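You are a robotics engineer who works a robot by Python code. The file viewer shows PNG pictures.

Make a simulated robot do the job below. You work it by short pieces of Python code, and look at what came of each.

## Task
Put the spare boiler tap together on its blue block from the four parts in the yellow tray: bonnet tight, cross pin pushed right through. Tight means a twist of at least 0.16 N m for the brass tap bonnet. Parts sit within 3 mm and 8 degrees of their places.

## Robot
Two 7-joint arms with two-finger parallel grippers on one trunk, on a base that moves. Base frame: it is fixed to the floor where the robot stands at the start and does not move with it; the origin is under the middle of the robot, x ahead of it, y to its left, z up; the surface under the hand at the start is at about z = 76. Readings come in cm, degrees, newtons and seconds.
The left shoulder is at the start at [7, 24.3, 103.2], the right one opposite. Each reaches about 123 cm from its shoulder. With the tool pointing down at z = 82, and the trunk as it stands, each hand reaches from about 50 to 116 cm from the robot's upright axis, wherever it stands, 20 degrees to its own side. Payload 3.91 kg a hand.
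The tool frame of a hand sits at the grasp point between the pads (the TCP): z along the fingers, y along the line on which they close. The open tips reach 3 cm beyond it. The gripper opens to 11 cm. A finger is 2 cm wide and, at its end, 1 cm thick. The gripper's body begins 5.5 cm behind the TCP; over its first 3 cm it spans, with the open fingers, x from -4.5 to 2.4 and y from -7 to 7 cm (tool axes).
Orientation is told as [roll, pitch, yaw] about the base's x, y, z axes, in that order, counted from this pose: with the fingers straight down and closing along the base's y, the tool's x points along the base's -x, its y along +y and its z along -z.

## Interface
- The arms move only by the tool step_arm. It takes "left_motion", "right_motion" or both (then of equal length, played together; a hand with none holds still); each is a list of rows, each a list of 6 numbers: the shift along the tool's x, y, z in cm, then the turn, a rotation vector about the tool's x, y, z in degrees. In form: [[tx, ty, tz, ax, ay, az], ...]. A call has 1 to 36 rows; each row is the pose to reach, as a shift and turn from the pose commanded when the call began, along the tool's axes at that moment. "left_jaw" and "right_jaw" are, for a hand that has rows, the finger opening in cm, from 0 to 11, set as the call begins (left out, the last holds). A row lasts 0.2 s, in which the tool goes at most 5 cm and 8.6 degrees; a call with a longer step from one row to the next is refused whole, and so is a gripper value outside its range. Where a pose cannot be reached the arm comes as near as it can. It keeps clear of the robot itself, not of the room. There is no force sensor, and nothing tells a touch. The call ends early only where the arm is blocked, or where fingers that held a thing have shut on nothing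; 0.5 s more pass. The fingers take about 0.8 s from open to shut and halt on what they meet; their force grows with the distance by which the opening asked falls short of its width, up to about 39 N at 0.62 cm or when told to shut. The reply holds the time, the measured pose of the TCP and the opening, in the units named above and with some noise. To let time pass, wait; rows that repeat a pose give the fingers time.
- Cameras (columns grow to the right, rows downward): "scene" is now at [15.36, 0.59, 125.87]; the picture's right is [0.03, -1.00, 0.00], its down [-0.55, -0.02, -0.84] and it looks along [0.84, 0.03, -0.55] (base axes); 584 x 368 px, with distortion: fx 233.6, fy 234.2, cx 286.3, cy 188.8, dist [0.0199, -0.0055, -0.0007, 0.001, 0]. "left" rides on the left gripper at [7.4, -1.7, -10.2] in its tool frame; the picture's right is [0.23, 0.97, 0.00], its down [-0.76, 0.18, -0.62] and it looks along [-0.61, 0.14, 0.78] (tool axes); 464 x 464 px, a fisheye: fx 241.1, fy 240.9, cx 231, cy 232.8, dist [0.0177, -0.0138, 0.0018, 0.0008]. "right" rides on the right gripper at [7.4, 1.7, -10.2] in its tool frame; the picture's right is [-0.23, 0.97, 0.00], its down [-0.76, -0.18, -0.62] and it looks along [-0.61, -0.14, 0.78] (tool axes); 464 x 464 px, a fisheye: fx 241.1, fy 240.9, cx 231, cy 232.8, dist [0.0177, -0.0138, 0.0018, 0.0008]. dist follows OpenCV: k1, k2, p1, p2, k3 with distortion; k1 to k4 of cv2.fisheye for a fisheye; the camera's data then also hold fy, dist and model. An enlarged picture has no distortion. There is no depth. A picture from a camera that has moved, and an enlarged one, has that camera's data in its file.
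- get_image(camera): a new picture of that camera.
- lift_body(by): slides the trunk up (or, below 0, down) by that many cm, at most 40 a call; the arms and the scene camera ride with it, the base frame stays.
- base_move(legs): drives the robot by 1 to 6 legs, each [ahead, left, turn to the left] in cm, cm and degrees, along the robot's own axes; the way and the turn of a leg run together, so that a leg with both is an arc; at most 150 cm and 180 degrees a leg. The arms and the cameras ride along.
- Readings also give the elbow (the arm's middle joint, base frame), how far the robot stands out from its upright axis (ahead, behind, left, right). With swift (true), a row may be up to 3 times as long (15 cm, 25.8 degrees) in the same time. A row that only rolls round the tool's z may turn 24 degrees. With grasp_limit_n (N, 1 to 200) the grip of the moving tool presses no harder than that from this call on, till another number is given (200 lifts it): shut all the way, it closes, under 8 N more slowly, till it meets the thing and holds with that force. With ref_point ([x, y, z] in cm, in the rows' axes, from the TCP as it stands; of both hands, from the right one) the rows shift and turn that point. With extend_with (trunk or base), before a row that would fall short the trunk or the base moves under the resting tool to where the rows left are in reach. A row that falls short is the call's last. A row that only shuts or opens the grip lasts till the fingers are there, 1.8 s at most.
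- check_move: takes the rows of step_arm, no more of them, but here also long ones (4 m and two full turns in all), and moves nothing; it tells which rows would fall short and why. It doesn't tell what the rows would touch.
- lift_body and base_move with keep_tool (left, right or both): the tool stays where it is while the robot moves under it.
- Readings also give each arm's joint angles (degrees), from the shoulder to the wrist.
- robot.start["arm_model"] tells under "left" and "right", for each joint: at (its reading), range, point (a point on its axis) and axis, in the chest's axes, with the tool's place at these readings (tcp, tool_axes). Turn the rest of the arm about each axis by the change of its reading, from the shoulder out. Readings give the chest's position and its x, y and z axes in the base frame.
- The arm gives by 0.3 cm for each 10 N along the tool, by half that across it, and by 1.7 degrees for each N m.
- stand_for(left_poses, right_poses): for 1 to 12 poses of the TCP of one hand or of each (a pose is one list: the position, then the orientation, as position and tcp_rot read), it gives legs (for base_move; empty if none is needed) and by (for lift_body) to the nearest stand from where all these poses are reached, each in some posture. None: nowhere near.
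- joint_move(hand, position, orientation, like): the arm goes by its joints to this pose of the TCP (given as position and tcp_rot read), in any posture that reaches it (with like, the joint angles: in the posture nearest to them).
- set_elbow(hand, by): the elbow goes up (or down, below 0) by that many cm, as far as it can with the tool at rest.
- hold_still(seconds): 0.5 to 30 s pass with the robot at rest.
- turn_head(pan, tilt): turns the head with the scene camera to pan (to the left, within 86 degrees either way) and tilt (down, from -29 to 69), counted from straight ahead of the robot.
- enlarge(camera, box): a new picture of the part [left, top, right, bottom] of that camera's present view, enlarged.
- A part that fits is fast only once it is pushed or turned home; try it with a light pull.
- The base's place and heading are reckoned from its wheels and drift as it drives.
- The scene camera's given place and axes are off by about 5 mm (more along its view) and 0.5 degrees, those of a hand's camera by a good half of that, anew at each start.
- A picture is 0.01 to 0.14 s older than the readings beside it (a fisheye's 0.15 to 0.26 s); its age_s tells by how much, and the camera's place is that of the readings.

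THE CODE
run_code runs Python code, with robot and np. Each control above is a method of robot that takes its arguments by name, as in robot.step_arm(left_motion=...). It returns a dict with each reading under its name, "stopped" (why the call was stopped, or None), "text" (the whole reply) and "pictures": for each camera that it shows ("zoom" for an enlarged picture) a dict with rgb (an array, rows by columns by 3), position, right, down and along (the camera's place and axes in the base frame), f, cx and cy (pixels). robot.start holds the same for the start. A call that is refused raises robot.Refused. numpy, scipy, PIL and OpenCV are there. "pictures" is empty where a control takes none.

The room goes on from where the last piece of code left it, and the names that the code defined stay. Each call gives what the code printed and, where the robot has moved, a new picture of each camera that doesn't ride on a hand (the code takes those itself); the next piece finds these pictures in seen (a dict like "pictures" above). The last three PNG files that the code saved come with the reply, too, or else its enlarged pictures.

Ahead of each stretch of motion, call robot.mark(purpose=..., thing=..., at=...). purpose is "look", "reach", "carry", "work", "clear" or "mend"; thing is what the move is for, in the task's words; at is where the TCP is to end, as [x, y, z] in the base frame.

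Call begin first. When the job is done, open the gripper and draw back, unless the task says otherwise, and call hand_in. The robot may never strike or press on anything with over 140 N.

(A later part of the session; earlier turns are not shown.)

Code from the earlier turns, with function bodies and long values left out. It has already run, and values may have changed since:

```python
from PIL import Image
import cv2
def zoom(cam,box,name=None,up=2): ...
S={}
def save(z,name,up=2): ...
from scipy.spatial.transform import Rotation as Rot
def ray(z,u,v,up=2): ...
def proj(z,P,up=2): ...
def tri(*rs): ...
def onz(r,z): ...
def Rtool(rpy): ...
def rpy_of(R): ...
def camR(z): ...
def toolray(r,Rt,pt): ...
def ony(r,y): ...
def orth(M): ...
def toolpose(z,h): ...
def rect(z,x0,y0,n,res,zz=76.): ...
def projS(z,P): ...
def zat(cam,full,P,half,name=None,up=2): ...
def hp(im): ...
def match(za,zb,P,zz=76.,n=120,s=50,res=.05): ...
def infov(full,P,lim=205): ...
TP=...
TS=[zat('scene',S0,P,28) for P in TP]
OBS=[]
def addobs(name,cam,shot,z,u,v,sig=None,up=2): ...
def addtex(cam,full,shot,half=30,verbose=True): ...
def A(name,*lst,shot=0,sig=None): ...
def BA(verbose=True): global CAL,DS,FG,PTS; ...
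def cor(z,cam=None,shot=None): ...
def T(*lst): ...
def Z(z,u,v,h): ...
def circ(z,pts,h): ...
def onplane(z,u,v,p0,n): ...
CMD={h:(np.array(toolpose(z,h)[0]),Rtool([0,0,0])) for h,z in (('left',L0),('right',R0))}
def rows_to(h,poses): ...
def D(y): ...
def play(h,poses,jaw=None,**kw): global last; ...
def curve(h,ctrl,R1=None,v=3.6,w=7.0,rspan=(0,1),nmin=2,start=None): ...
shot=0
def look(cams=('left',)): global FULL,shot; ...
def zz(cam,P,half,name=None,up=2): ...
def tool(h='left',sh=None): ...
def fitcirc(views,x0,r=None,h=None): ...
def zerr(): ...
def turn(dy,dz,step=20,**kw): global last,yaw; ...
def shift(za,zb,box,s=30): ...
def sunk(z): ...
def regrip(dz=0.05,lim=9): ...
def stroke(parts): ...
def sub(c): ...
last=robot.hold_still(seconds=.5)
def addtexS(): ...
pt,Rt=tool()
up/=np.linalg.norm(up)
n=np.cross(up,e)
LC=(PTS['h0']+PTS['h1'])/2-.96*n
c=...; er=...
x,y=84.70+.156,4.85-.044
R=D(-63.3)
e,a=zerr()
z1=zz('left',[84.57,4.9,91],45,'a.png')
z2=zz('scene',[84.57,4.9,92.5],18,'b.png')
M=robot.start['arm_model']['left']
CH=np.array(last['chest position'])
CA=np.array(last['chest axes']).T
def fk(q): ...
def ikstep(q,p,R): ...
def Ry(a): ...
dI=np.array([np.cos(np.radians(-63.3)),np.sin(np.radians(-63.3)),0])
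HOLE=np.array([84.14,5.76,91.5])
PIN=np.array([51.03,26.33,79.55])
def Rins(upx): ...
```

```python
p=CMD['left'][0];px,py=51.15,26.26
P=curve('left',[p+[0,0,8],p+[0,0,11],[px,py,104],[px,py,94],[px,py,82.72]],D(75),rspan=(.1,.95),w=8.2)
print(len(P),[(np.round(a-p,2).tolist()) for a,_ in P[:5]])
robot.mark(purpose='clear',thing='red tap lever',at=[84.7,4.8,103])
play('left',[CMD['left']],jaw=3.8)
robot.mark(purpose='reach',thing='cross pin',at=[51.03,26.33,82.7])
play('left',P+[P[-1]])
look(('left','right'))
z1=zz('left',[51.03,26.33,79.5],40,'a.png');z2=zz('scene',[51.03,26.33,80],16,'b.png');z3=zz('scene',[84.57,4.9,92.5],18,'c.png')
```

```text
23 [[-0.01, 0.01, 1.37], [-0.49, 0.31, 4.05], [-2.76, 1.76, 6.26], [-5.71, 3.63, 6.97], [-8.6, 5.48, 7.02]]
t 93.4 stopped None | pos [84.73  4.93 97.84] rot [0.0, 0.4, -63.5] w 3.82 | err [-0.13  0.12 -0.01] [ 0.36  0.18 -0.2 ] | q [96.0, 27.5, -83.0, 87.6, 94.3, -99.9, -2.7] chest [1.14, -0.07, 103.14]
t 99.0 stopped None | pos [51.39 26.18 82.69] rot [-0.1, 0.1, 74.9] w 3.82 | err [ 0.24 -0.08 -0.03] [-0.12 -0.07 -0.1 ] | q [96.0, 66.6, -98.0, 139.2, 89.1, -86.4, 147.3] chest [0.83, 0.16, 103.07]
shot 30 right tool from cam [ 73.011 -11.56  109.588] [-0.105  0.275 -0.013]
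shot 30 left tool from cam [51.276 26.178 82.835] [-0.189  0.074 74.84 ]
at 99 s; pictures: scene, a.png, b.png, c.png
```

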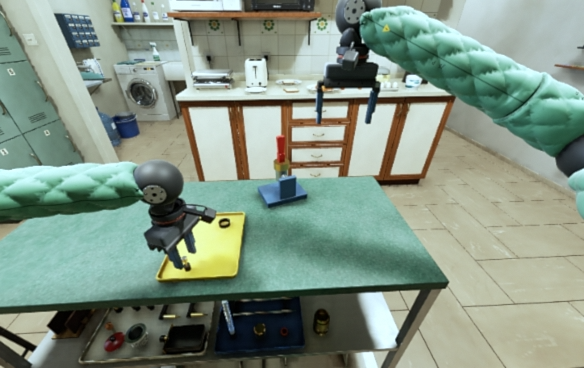

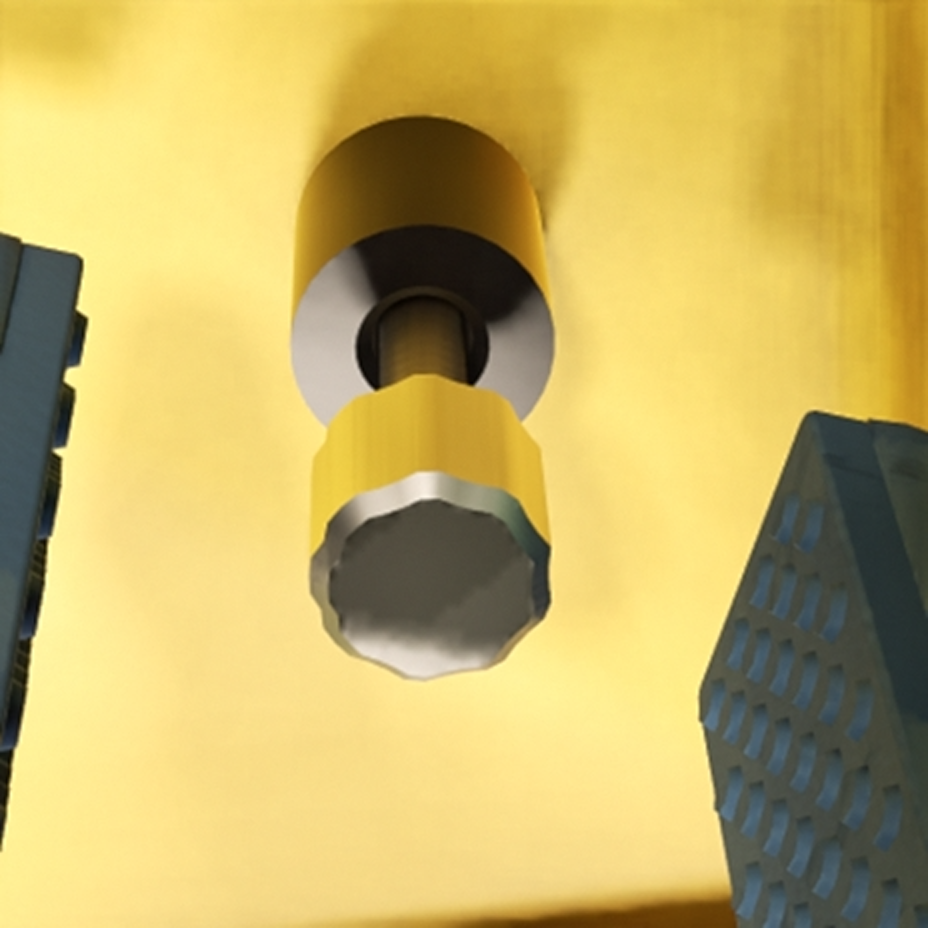

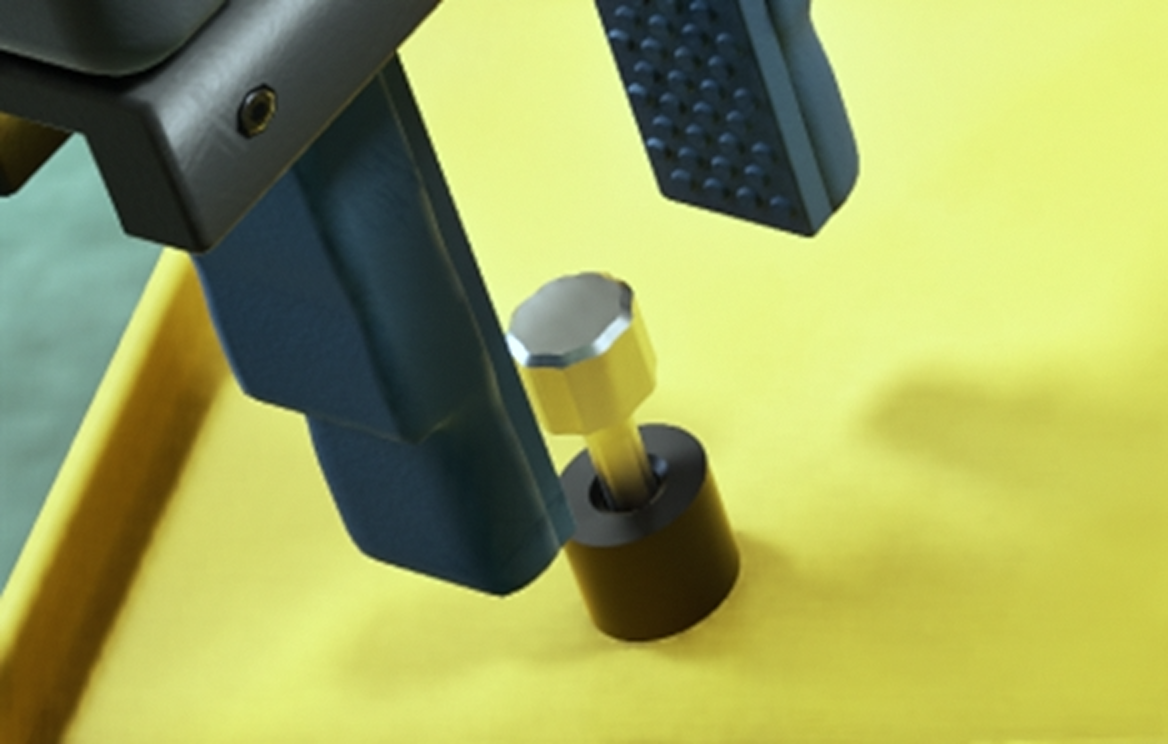

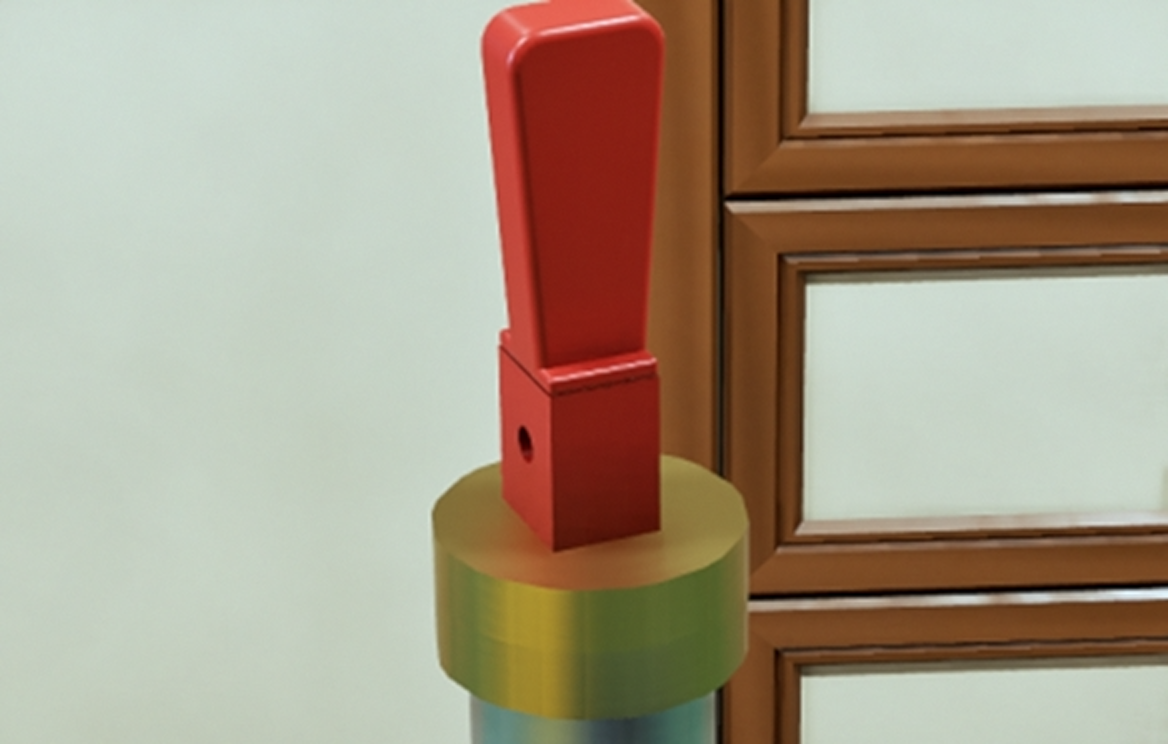

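```python
S['lev_on']=z3
A('pintop',('left',z1,433,580),('scene',z2,571,313),shot=shot,sig=.0008)
A('F:left:1:-1',('left',z1,83,257),shot=shot,sig=.002);A('F:left:1:1',('left',z1,808,409),shot=shot,sig=.002);A('F:left:-1:1',('left',z1,698,695),shot=shot,sig=.002)
A('F:left:1:-1',('scene',z2,811,239),shot=shot,sig=.0008);A('F:left:-1:-1',('scene',z2,662,196),shot=shot,sig=.0008)
addtex('left',FULL['left'],shot);addtexS();BA(False)
pt,Rt=tool();print(pt,rpy_of(Rt),CAL,FG)
v=Rt.T@(PTS['pintop']-pt);print('pin top',PTS['pintop'],v)
a=Z(z1,429,471,PTS['pintop'][2]-.1);o,d=ray(cor(z1,shot=shot),427,374);t=((a-o)[:2]@d[:2])/(d[:2]@d[:2]);print('head bottom',o+t*d,Rt.T@(o+t*d-pt))
print('shank dia',np.linalg.norm(Z(z1,379,370,78.4)-Z(z1,467,370,78.4)))
Image.new('RGB',(8,8)).save('a.png')
```

```text
left []
[51.215 26.198 82.879] [-0.161  0.062 74.849] {'scene': array([ 0.578,  0.79 , -0.731, -0.246, -0.616, -0.12 ]), 'left': array([-0.368, -0.15 ,  0.264, -0.075,  0.051, -0.09 ]), 'right': array([-0.02 , -0.045, -0.171,  0.077,  0.098, -0.348])} [ 5.57   2.988  0.966 76.104]
pin top [51.097 26.334 80.626] [-0.103  0.156  2.252]
head bottom [51.102 25.716 79.461] [ 0.492 -0.008  3.419]
shank dia 0.5264129251307877
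at 99 s; pictures: a.png
```

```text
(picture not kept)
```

```python
p,R=CMD['left'];p=p+R@np.array([-.08,.156,.22])
Ri=Rins(1);pre=HOLE-7.3*dI
P=curve('left',[p+[0,0,5],p+[0,0,11],pre-14*dI+[-6,0,4],pre-7*dI,pre],Ri,start=(p,R),rspan=(.08,.92),v=3.2,w=7)
q=last['left_joint angles'];E=[]
for p_,R_ in P: q=ikstep(q,p_,R_);E.append(np.r_[q,fk(q)[2]])
E=np.array(E);print(len(P),E[::3].round(),E[-1].round(),[(a-p).round(2) for a,_ in P[:3]])
t=robot.check_move(left_motion=rows_to('left',P))['text'];print(t)
assert 'every row' in t and E[:,9].min()>88
play('left',[(p,R)],jaw=2.1)
play('left',[(p,R)],jaw=0)
assert 1.0<last['left_width']<1.45
robot.mark(purpose='carry',thing='cross pin',at=pre.tolist())
play('left',[(p+[0,0,.45],R)]+P+[P[-1]]);print(last['left_elbow'])
look(('left','right'))
z1=zz('left',HOLE-1.5*dI,40,'a.png');z2=zz('scene',HOLE-1.5*dI,16,'b.png');z3=zz('right',HOLE-1.5*dI,35,'c.png')
```

```text
19 [[ 97.  67. -97. 139.  91. -87. 146.  31.  72. 106.]
 [100.  68. -92. 133. 100. -83. 143.  31.  72. 107.]
 [ 96.  70. -89. 127. 107. -67. 141.  29.  73. 106.]
 [ 90.  71. -87. 123. 115. -48. 137.  28.  74. 103.]
 [ 81.  70. -83. 120. 128. -30. 128.  29.  73. 100.]
 [ 64.  62. -68. 114. 147. -16. 111.  33.  70.  92.]
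 [ 64.  55. -69. 109. 147. -13. 110.  38.  66.  89.]] [ 64.  55. -69. 109. 147. -13. 110.  38.  66.  89.] [array([ 0.02, -0.  ,  1.23]), array([ 0.43, -0.05,  3.65]), array([ 2.13, -0.29,  6.33])]
every row is in reach
t 99.7 stopped None | pos [51.15 26.31 82.48] rot [-0.1, 0.2, 74.9] w 2.09 | err [ 0.13 -0.07 -0.02] [-0.22 -0.04 -0.1 ] | q [95.8, 66.9, -98.1, 139.4, 88.9, -86.3, 147.2] chest [0.82, 0.16, 103.07]
t 100.3 stopped None | pos [51.16 26.29 82.52] rot [0.0, 0.2, 74.9] w 1.15 | err [ 0.14 -0.09  0.02] [-0.19  0.05 -0.1 ] | q [95.8, 66.9, -98.0, 139.3, 89.0, -86.3, 147.2] chest [0.82, 0.16, 103.07]
t 104.9 stopped None | pos [80.81 12.4  91.59] rot [-4.6, 89.8, 111.9] w 1.15 | err [-0.05  0.12  0.09] [ 0.19  0.07 -0.2 ] | q [60.8, 54.1, -64.8, 110.4, 136.0, -13.4, 118.8] chest [1.09, 0.23, 103.1]
[38.04, 65.96, 87.85]
shot 31 right tool from cam [ 72.992 -11.553 109.599] [-0.119  0.266 -0.017]
shot 31 left tool from cam [80.917 12.397 91.58 ] [ -8.556  89.834 107.901]
at 105 s; pictures: scene, a.png, b.png, c.png
```

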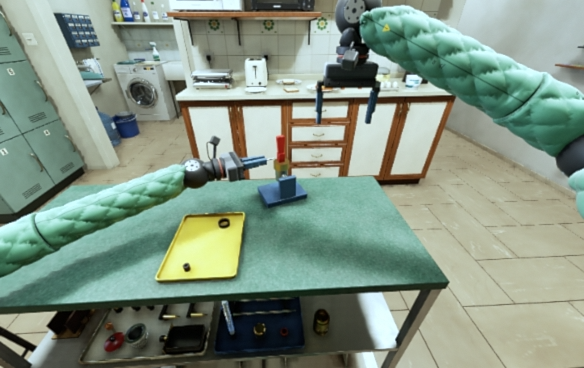

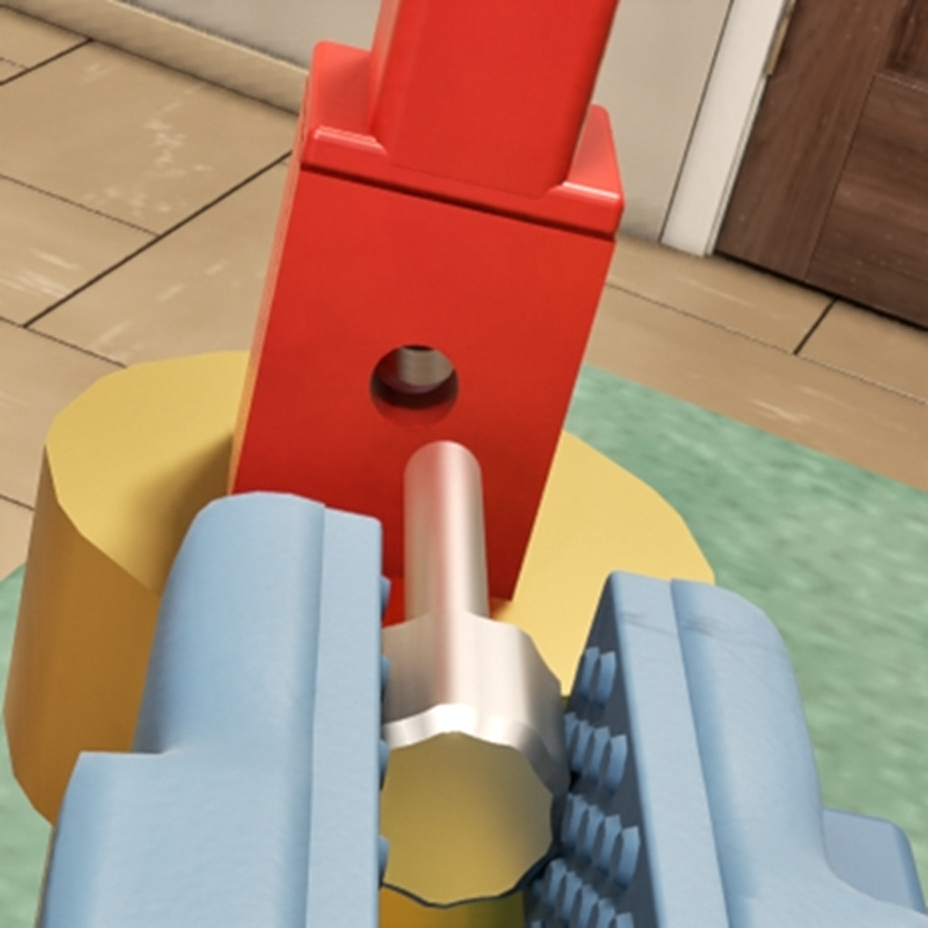

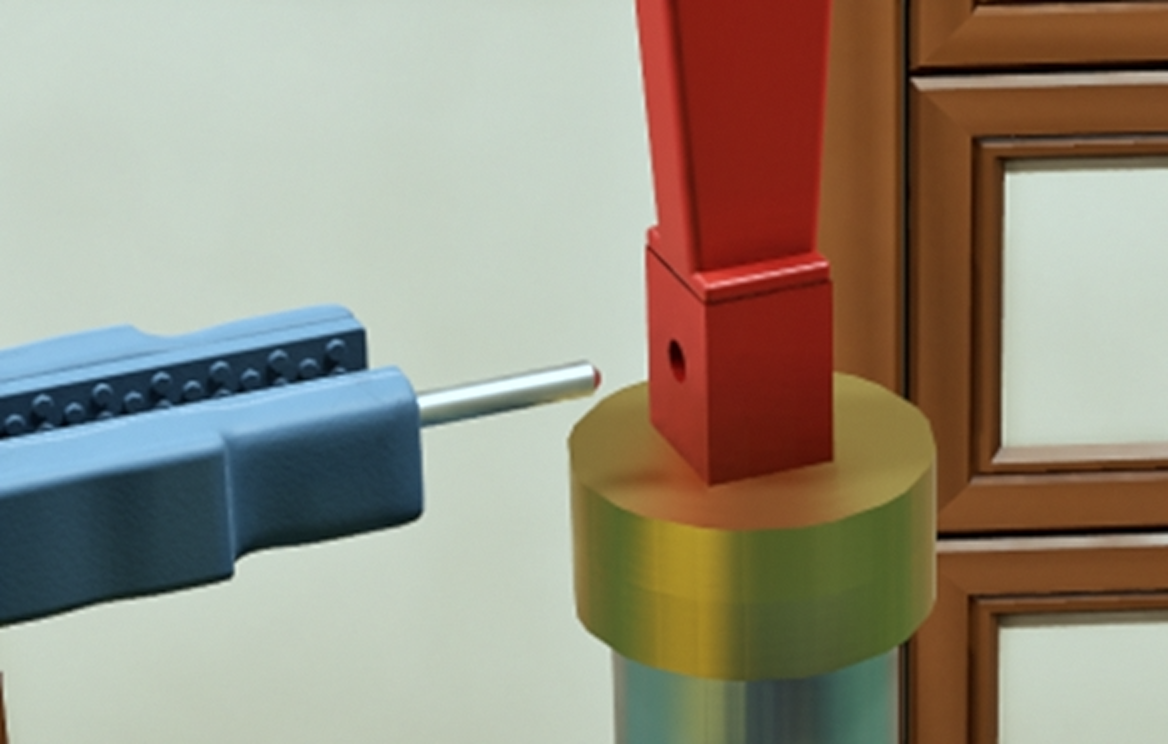

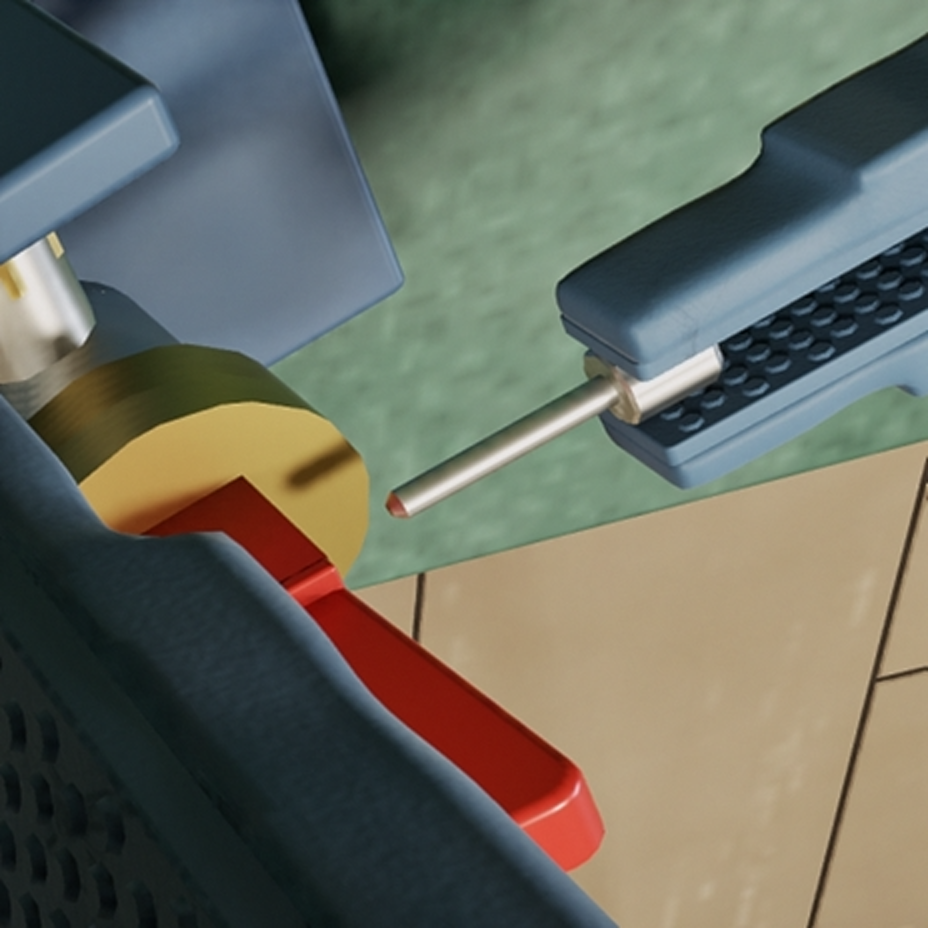

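```python
A('k0',('left',z1,302,169),('scene',z2,705,303),('right',z3,331,560),shot=shot,sig=.0005)
A('k1',('left',z1,615,240),('scene',z2,646,245),shot=shot,sig=.0005)
A('k2',('scene',z2,709,485),('right',z3,241,475),shot=shot,sig=.0005)
A('k3',('left',z1,512,601),('scene',z2,651,423),shot=shot,sig=.0005)
A('kh',('left',z1,414.5,385),('scene',z2,677,359),shot=shot,sig=.0004)
addtexS();BA(False)
pt,Rt=tool()
for n in ('k0','k1','k2','k3','kh'): print(n,PTS[n],Rt.T@(PTS[n]-pt),[proj(cor(z,shot=shot),PTS[n])[0].round(1) for z in (z1,z2,z3)])
def pinaxis(lines):
    N=[];b=[]
    for z,a,c in lines:
        o,d1=ray(cor(z,shot=z['shot']),*a);_,d2=ray(cor(z,shot=z['shot']),*c);n=np.cross(d1,d2);n/=np.linalg.norm(n);N.append(Rt.T@n);b.append(n@(o-pt))
    N=np.array(N);b=np.array(b)
    for zt in (3.2,6.2,7.4):
        s=np.linalg.lstsq(N[:,:2],b-N[:,2]*zt,rcond=None)[0];print('pin at z',zt,s,'res',N[:,:2]@s-b+N[:,2]*zt)
pinaxis([(z1,(442.5,480),(447,610)),(z2,(425,410),(590,377)),(z3,(402,503),(607,392))])
print('tip',Rt.T@(T((z2,600,377),(z3,390,507))[0]-pt))
zz('left',PTS['kh']-.4*dI,16,'a.png');zs=zz('scene',PTS['kh']-1.8*dI,8,'b.png')
```

```text
k0 [85.548  5.538 92.445] [ 0.893 -1.208  8.191] [array([302.7, 171. ]), array([707.2, 257.1]), array([331.8, 562.3])]
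k1 [83.032  6.212 93.089] [1.532 0.746 6.467] [array([615. , 239.2]), array([644.8, 291.1]), array([433.6, 417.6])]
k2 [85.986  5.887 88.672] [-2.88  -1.755  8.085] [array([132.6, 631.1]), array([690.7, 479.8]), array([239.3, 474.6])]
k3 [83.006  6.22  90.449] [-1.108  0.766  6.456] [array([512. , 600.3]), array([648.9, 463.6]), array([342.1, 343.2])]
kh [84.227  5.892 91.483] [-0.071 -0.181  7.289] [array([414.5, 385. ]), array([677. , 358.9]), array([339.5, 450.7])]
pin at z 3.2 [ 0.421 -0.423] res [ 0.276 -0.587 -0.698]
pin at z 6.2 [ 0.419 -0.412] res [ 0.262 -0.558 -0.664]
pin at z 7.4 [ 0.418 -0.407] res [ 0.256 -0.546 -0.65 ]
tip [-1.149 -2.376  6.838]
at 105 s; pictures: a.png, b.png
```

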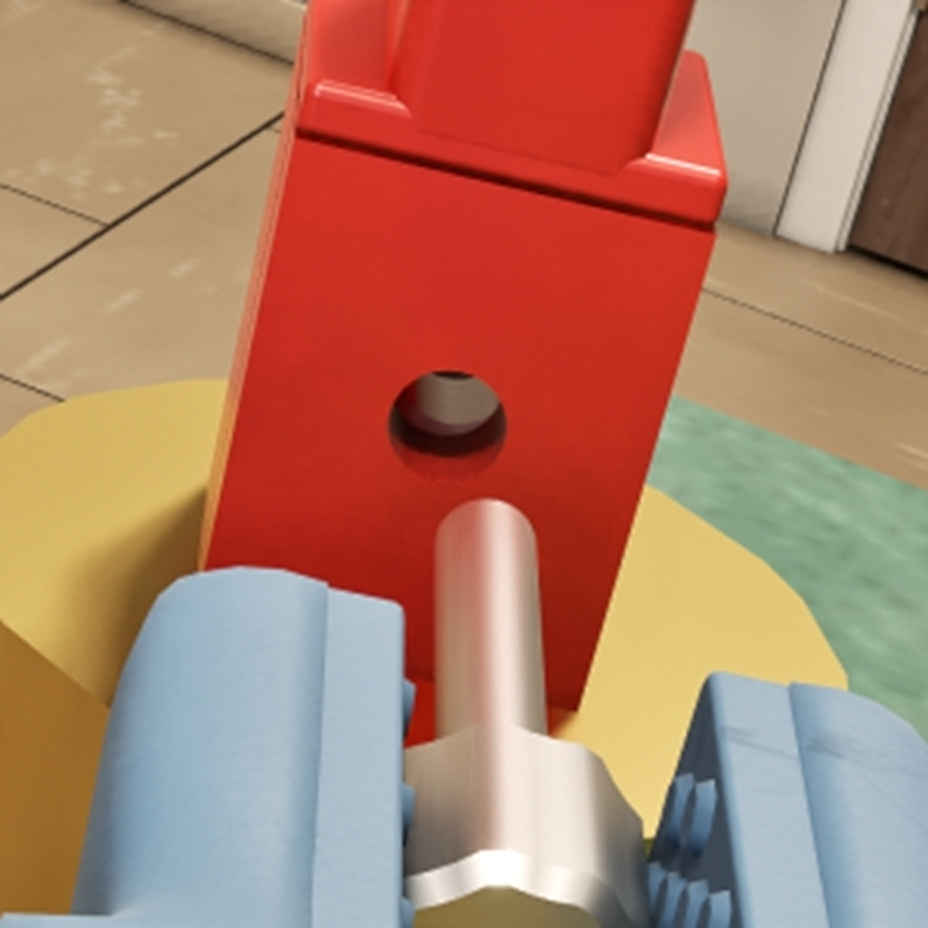

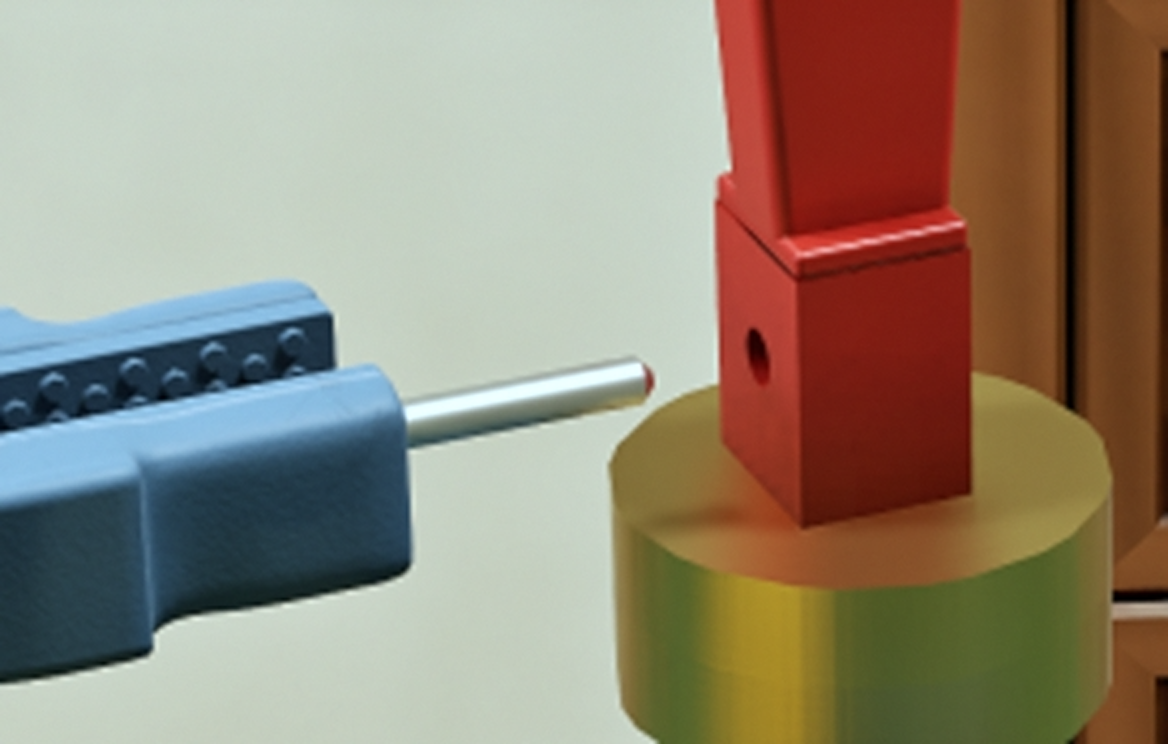

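```python
OBS[:]=[o for o in OBS if o[0] not in ('k0','k1','k2','k3')]
A('k0',('left',z1,615,240),('scene',z2,705,303),('right',z3,331,560),shot=shot,sig=.0005)
A('k1',('left',z1,302,169),('scene',z2,646,245),shot=shot,sig=.0005)
A('k2',('left',z1,512,601),('scene',z2,709,485),('right',z3,241,475),shot=shot,sig=.0005)
BA(False);pt,Rt=tool()
for n in ('k0','k1','k2','kh'): print(n,PTS[n],Rt.T@(PTS[n]-pt),[proj(cor(z,shot=shot),PTS[n])[0].round(1) for z in (z1,z2,z3)])
pinaxis([(z1,(442.5,480),(447,610)),(z2,(425,410),(590,377)),(z3,(402,503),(607,392))])
print('tip',Rt.T@(T((z2,600,377),(z3,390,507))[0]-pt))
zh=zz('left',PTS['kh'],10)
im=cv2.resize((255*(zh['rgb']/255.)**.6).astype(np.uint8),None,fx=8,fy=8,interpolation=cv2.INTER_CUBIC)
th=np.linspace(0,2*np.pi,40)
for dep,col in ((0,(0,255,0)),(.58,(0,255,255)),(.66,(255,255,0)),(1.27,(0,0,255))):
    for u,v in proj(cor(zh,shot=shot),PTS['kh']+(Rt@np.stack([.31*np.cos(th),.31*np.sin(th),dep+0*th])).T,up=8): cv2.circle(im,(int(u),int(v)),2,col,-1)
u,v=proj(cor(zh,shot=shot),PTS['kh'],up=8)[0].astype(int)
Image.fromarray(im[v-450:v+350,u-400:u+400]).save('a.png')
```

```text
k0 [83.364  5.398 92.789] [1.218 0.898 7.359] [array([614.8, 239.5]), array([702.8, 303.5]), array([330.4, 559.3])]
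k1 [85.302  6.341 92.765] [ 1.194 -1.258  7.378] [array([302., 169.]), array([646. , 244.7]), array([374.4, 657. ])]
k2 [83.345  5.355 89.966] [-1.604  0.934  7.397] [array([512.4, 601.5]), array([709.7, 486.1]), array([241.4, 476.4])]
kh [84.332  5.859 91.459] [-0.111 -0.174  7.381] [array([414.5, 385. ]), array([677. , 359.1]), array([310.2, 568.2])]
pin at z 3.2 [-0.077  0.012] res [-0.011  0.022  0.027]
pin at z 6.2 [-0.081  0.024] res [-0.024  0.051  0.06 ]
pin at z 7.4 [-0.083  0.029] res [-0.029  0.062  0.074]
tip [0.009 0.191 6.093]
at 105 s; pictures: a.png
```

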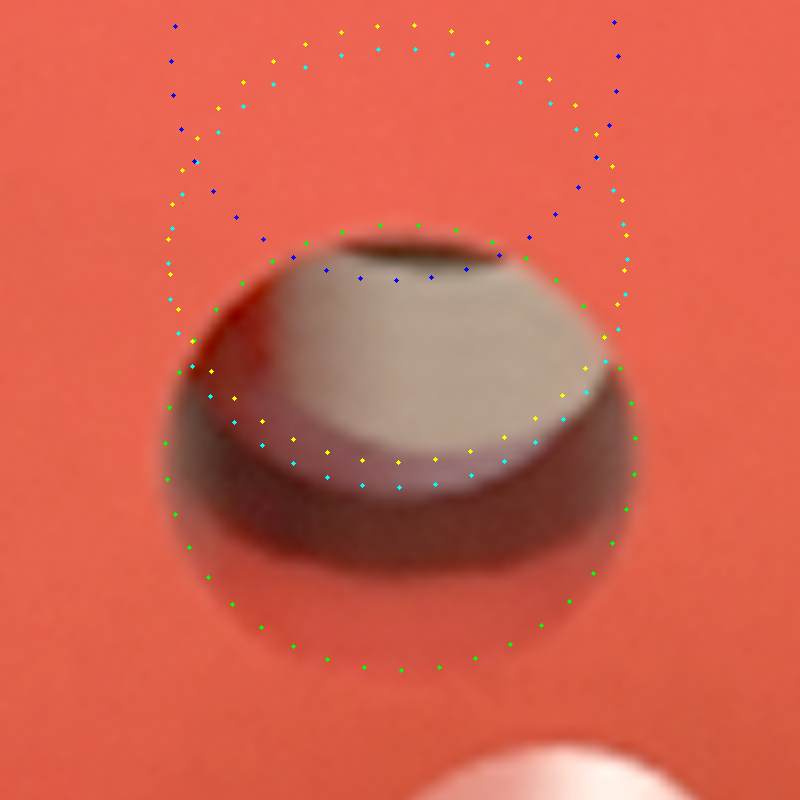

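```python
def pinaxis(lines,zt):
    N=[];b=[]
    for z,a,c in lines:
        o,d1=ray(cor(z,shot=z['shot']),*a);_,d2=ray(cor(z,shot=z['shot']),*c);n=np.cross(d1,d2);n/=np.linalg.norm(n);N.append(Rt.T@n);b.append(n@(o-pt))
    N=np.array(N);return np.linalg.lstsq(N[:,:2],np.array(b)-N[:,2]*zt,rcond=None)[0]
for sc in ((z2,(425,410),(590,377)),(zs,(412,425),(640,379))):
    print([pinaxis([(z1,(442.5,480),(447,610)),sc],zt) for zt in (3.2,6.1)])
print(Rt.T@(T((z1,414.5,385),(zs,757,356))[0]-pt))
tipxy=pinaxis([(z1,(442.5,480),(447,610)),sc],6.1)
dxy=(Rt.T@(PTS['kh']-pt))[:2]+[.01,.02]-tipxy;print(dxy)
assert np.abs(dxy).max()<.3
p,R=CMD['left']
play('left',[(p+R@np.r_[dxy*a,d],R) for a,d in ((.5,.3),(.9,.7),(1,1.0),(1,1.08),(1,1.1))]);zerr()
look(('left','right'))
z1=zz('left',PTS['kh'],16,'a.png');z2=zz('scene',PTS['kh']-.5*dI,8,'b.png')
```

```text
[array([-0.06 , -0.003]), array([-0.044, -0.011])]
[array([-0.07 , -0.001]), array([-0.049, -0.01 ])]
[-0.118 -0.171  7.369]
[-0.052 -0.144]
t 106.2 stopped None | pos [81.42 11.56 91.33] rot [-9.5, 89.7, 107.1] w 1.15 | err [-0.06  0.2  -0.12] [ 0.29  0.09 -0.1 ] | q [61.4, 53.0, -65.5, 109.6, 135.5, -13.0, 119.1] chest [1.11, 0.22, 103.1]
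   mean err [-0.09  0.2  -0.14] [ 0.22  0.06 -0.07] z 91.31
shot 32 right tool from cam [ 73.002 -11.551 109.599] [-0.106  0.268 -0.013]
shot 32 left tool from cam [81.365 11.557 91.292] [-17.181  89.841  99.48 ]
at 106 s; pictures: scene, a.png, b.png
```

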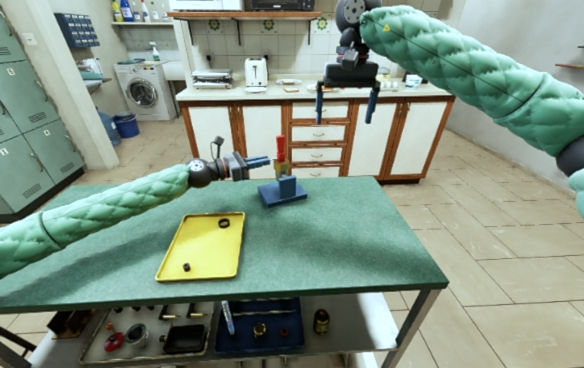

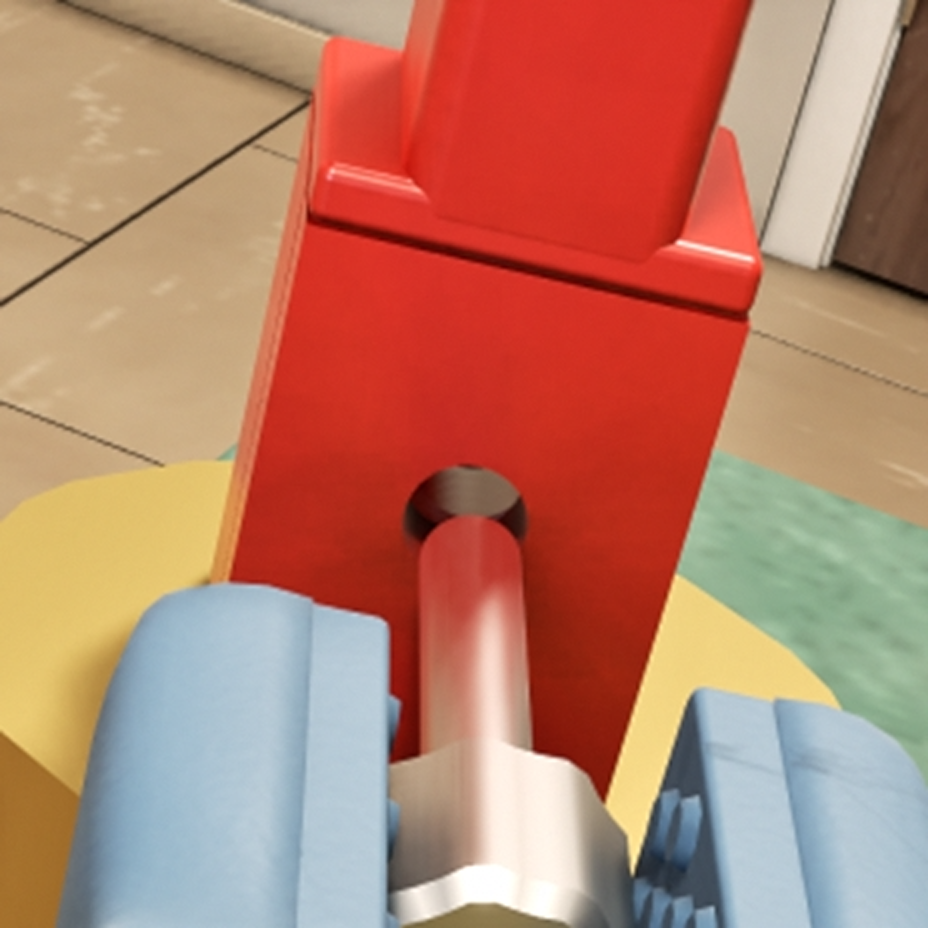

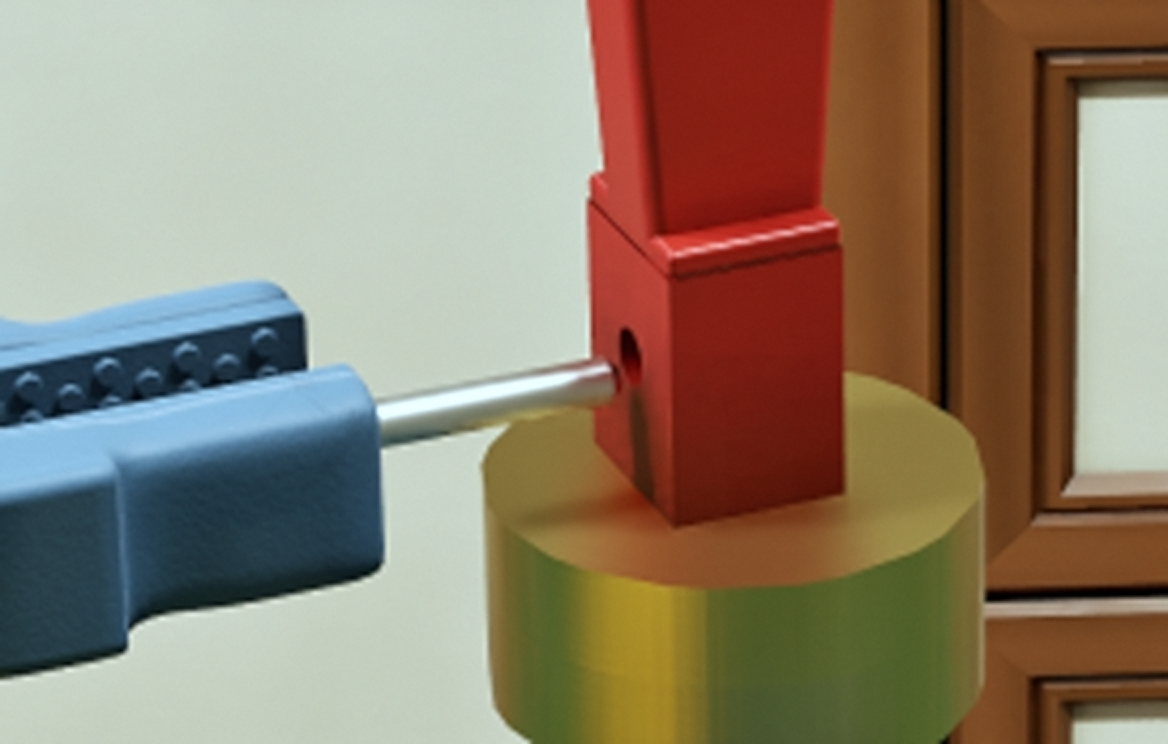

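```python
pt,Rt=toolpose(FULL['left'],'left')
h=Rt.T@(T((z1,465,522),(z2,630,356))[0]-pt);t=pinaxis([(z1,(470,560),(476,740)),(z2,(385,424),(605,382))],6.1);print(h,t)
dxy=h[:2]+[.01,.02]-t;print(dxy)
p,R=CMD['left']
play('left',[(p+R@np.r_[dxy*a,d],R) for a,d in ((.6,.04),(1,.1),(1,.12))]);zerr()
look(('left','right'))
z1=zz('left',PTS['kh'],16,'a.png');z2=zz('scene',PTS['kh']-.5*dI,8,'b.png')
```

```text
[ 0.054 -0.06   6.375] [-0.042 -0.009]
[ 0.105 -0.031]
t 107.0 stopped None | pos [81.42 11.35 91.53] rot [-7.8, 89.7, 108.7] w 1.15 | err [-0.14  0.08 -0.02] [ 0.28  0.1  -0.2 ] | q [61.7, 53.0, -65.8, 109.7, 135.4, -12.9, 119.3] chest [1.11, 0.21, 103.1]
   mean err [-0.16  0.05 -0.04] [ 0.17  0.03 -0.22] z 91.51
shot 33 right tool from cam [ 73.011 -11.56  109.588] [-0.104  0.275 -0.015]
shot 33 left tool from cam [81.389 11.284 91.491] [-61.381  89.924  55.074]
at 107 s; pictures: scene, a.png, b.png
```

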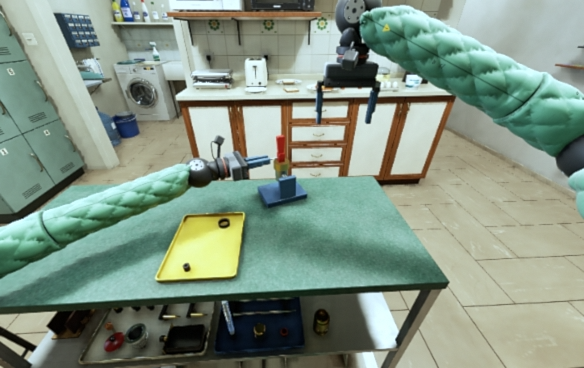

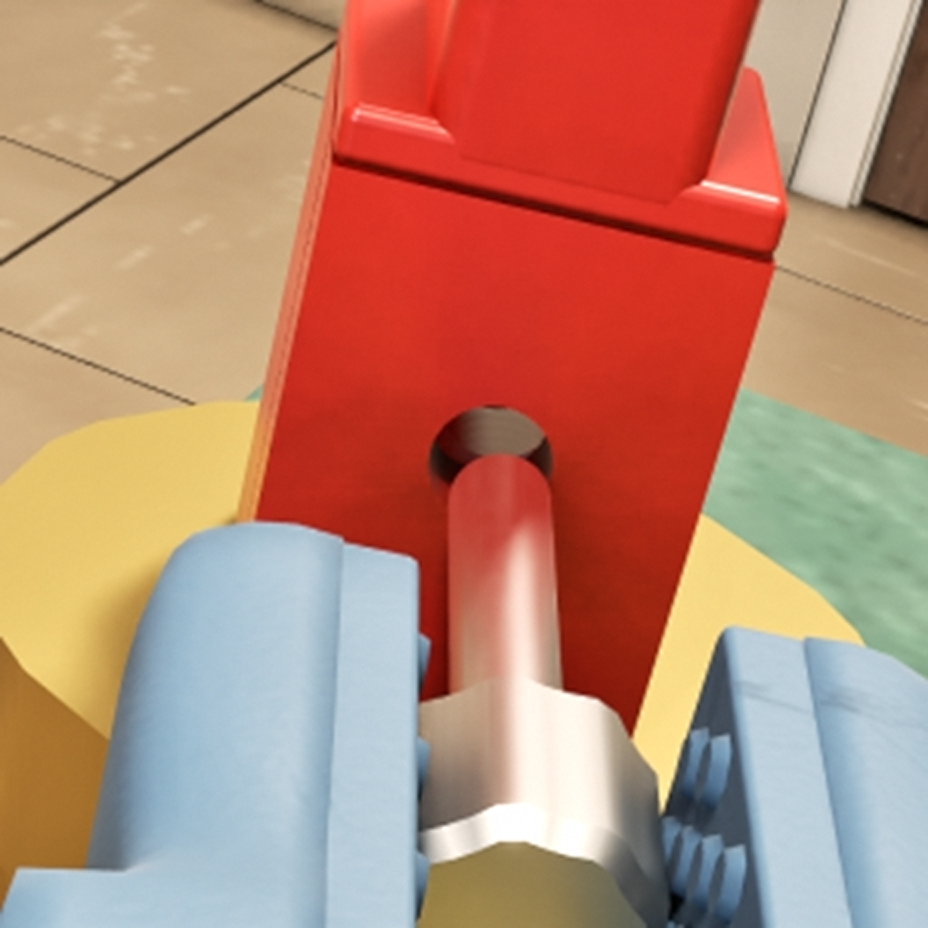

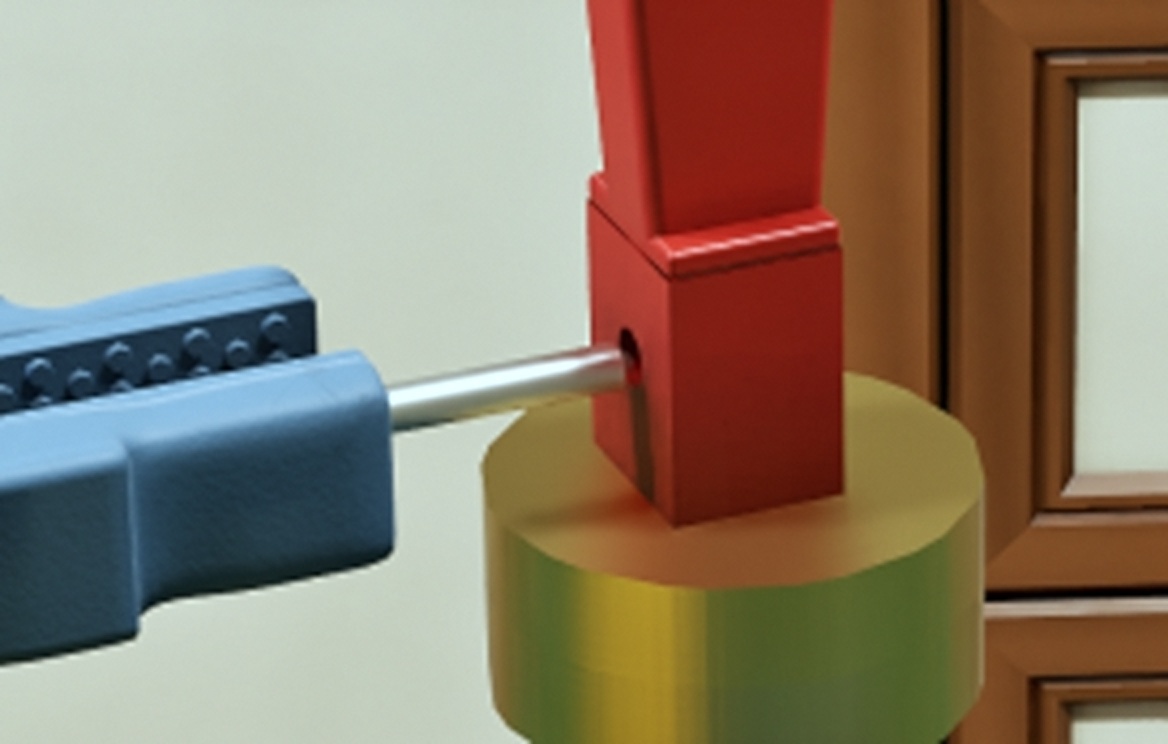

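```python
old=z1
z1=zz('left',PTS['kh'],16,'a.png');d,q=shift(old,z1,(330,60,800,300));print(d,q,z1['age_s'])
if np.abs(d).max()<3:
    last=robot.hold_still(seconds=.5);print(last['time_s'],last['left_position'])
look(('left','right'))
z1=zz('left',PTS['kh'],16,'a.png');z2=zz('scene',PTS['kh']-.5*dI,8,'b.png')
```

```text
[ 0.027 -0.006] 0.9987269 0.242
107.5 [81.42, 11.36, 91.53]
shot 34 right tool from cam [ 73.001 -11.56  109.598] [-0.104  0.275 -0.015]
shot 34 left tool from cam [81.391 11.294 91.492] [-66.758  89.923  49.703]
at 108 s; pictures: scene, a.png, b.png
```

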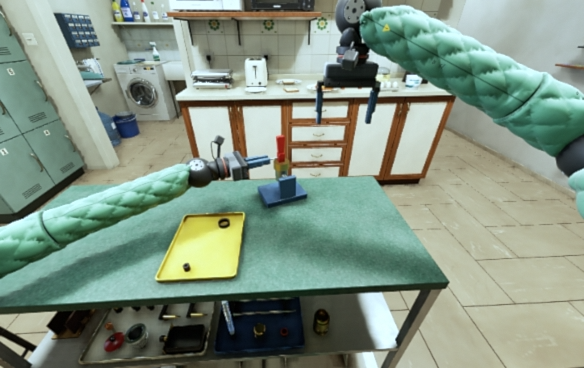

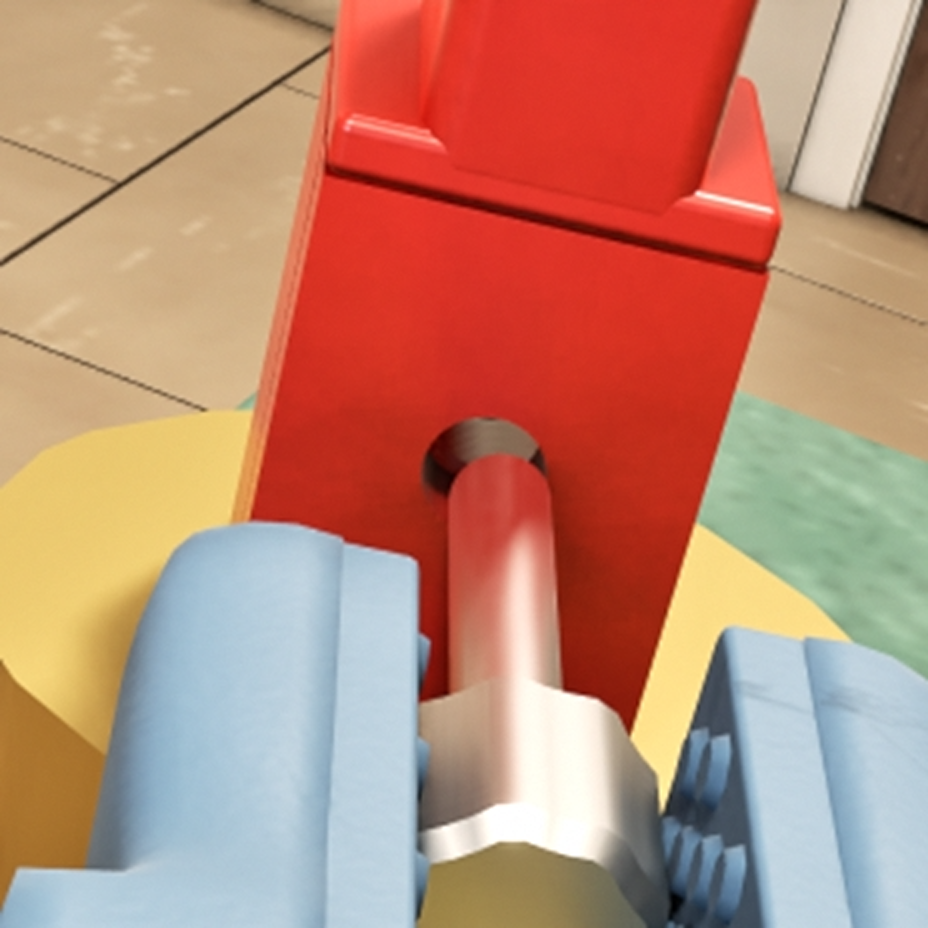

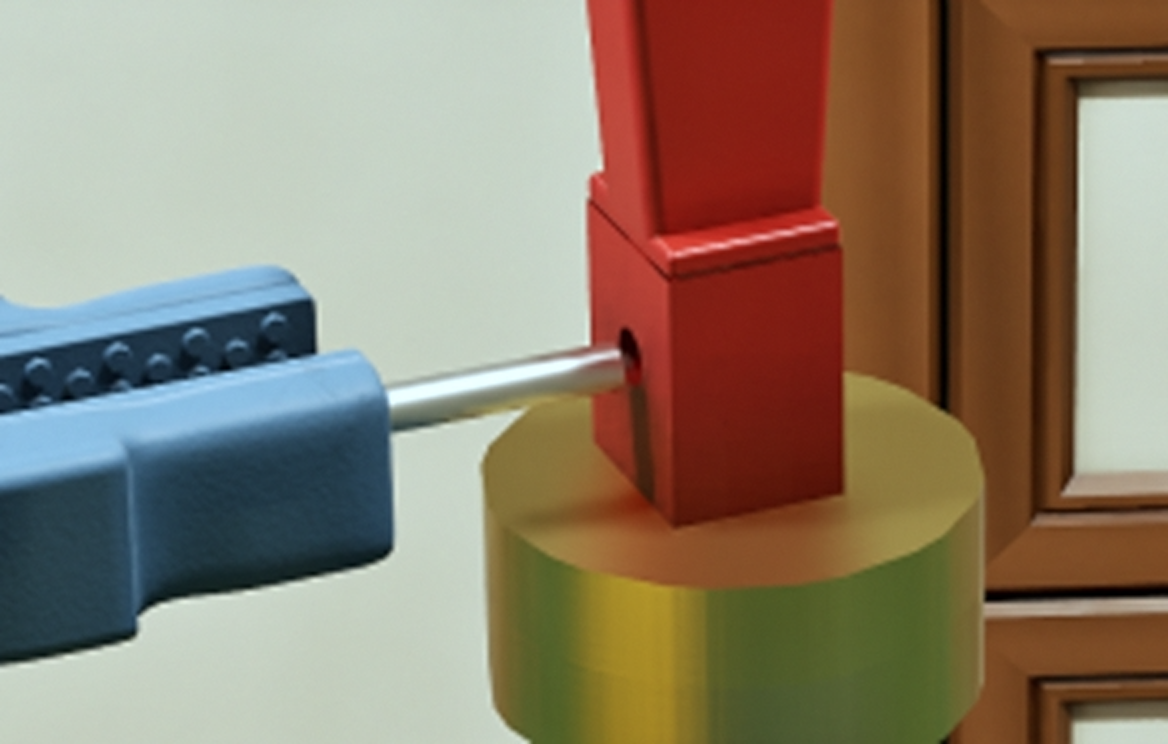

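```python
p,R=CMD['left'];p0=p+R@np.array([.045,-.06,0])
robot.mark(purpose='work',thing='cross pin',at=(p0+3.3*dI).tolist())
e0=np.array([-.15,.06,-.04])@dI
play('left',[(p0+d*dI,R) for d in (.05,.2,.4,.65,.9,1.15)]);e,a=zerr();print('axial lag',e@dI-e0)
if e@dI-e0>-.2:
    play('left',[(p0+d*dI,R) for d in (1.4,1.7,2.0,2.3)]);e,a=zerr();print('axial lag',e@dI-e0)
look(('left','right'))
z1=zz('left',PTS['kh'],30,'a.png');z2=zz('scene',PTS['kh']-.5*dI,8,'b.png')
```

```text
t 109.0 stopped None | pos [81.99 10.5  91.57] rot [-9.5, 89.8, 106.8] w 1.15 | err [-0.14  0.23 -0.03] [ 0.19  0.06 -0.4 ] | q [62.6, 52.0, -66.5, 108.8, 134.9, -12.7, 119.8] chest [1.1, 0.21, 103.1]
   mean err [-0.04  0.2  -0.04] [ 0.19  0.02 -0.36] z 91.55
axial lag -0.07327184074399526
t 110.2 stopped None | pos [82.58  9.37 91.62] rot [-2.8, 89.8, 113.8] w 1.15 | err [-0.07  0.13  0.02] [ 0.18  0.08 -0.1 ] | q [63.7, 51.0, -67.8, 108.3, 134.3, -11.9, 120.6] chest [1.12, 0.2, 103.1]
   mean err [-0.07  0.18  0.06] [ 0.18  0.06 -0.14] z 91.65
axial lag -0.07314451300448127
shot 35 right tool from cam [ 73.02  -11.56  109.587] [-0.105  0.279 -0.013]
shot 35 left tool from cam [82.587  9.481 91.688] [-11.594  89.824 104.919]
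at 110 s; pictures: scene, a.png, b.png
```

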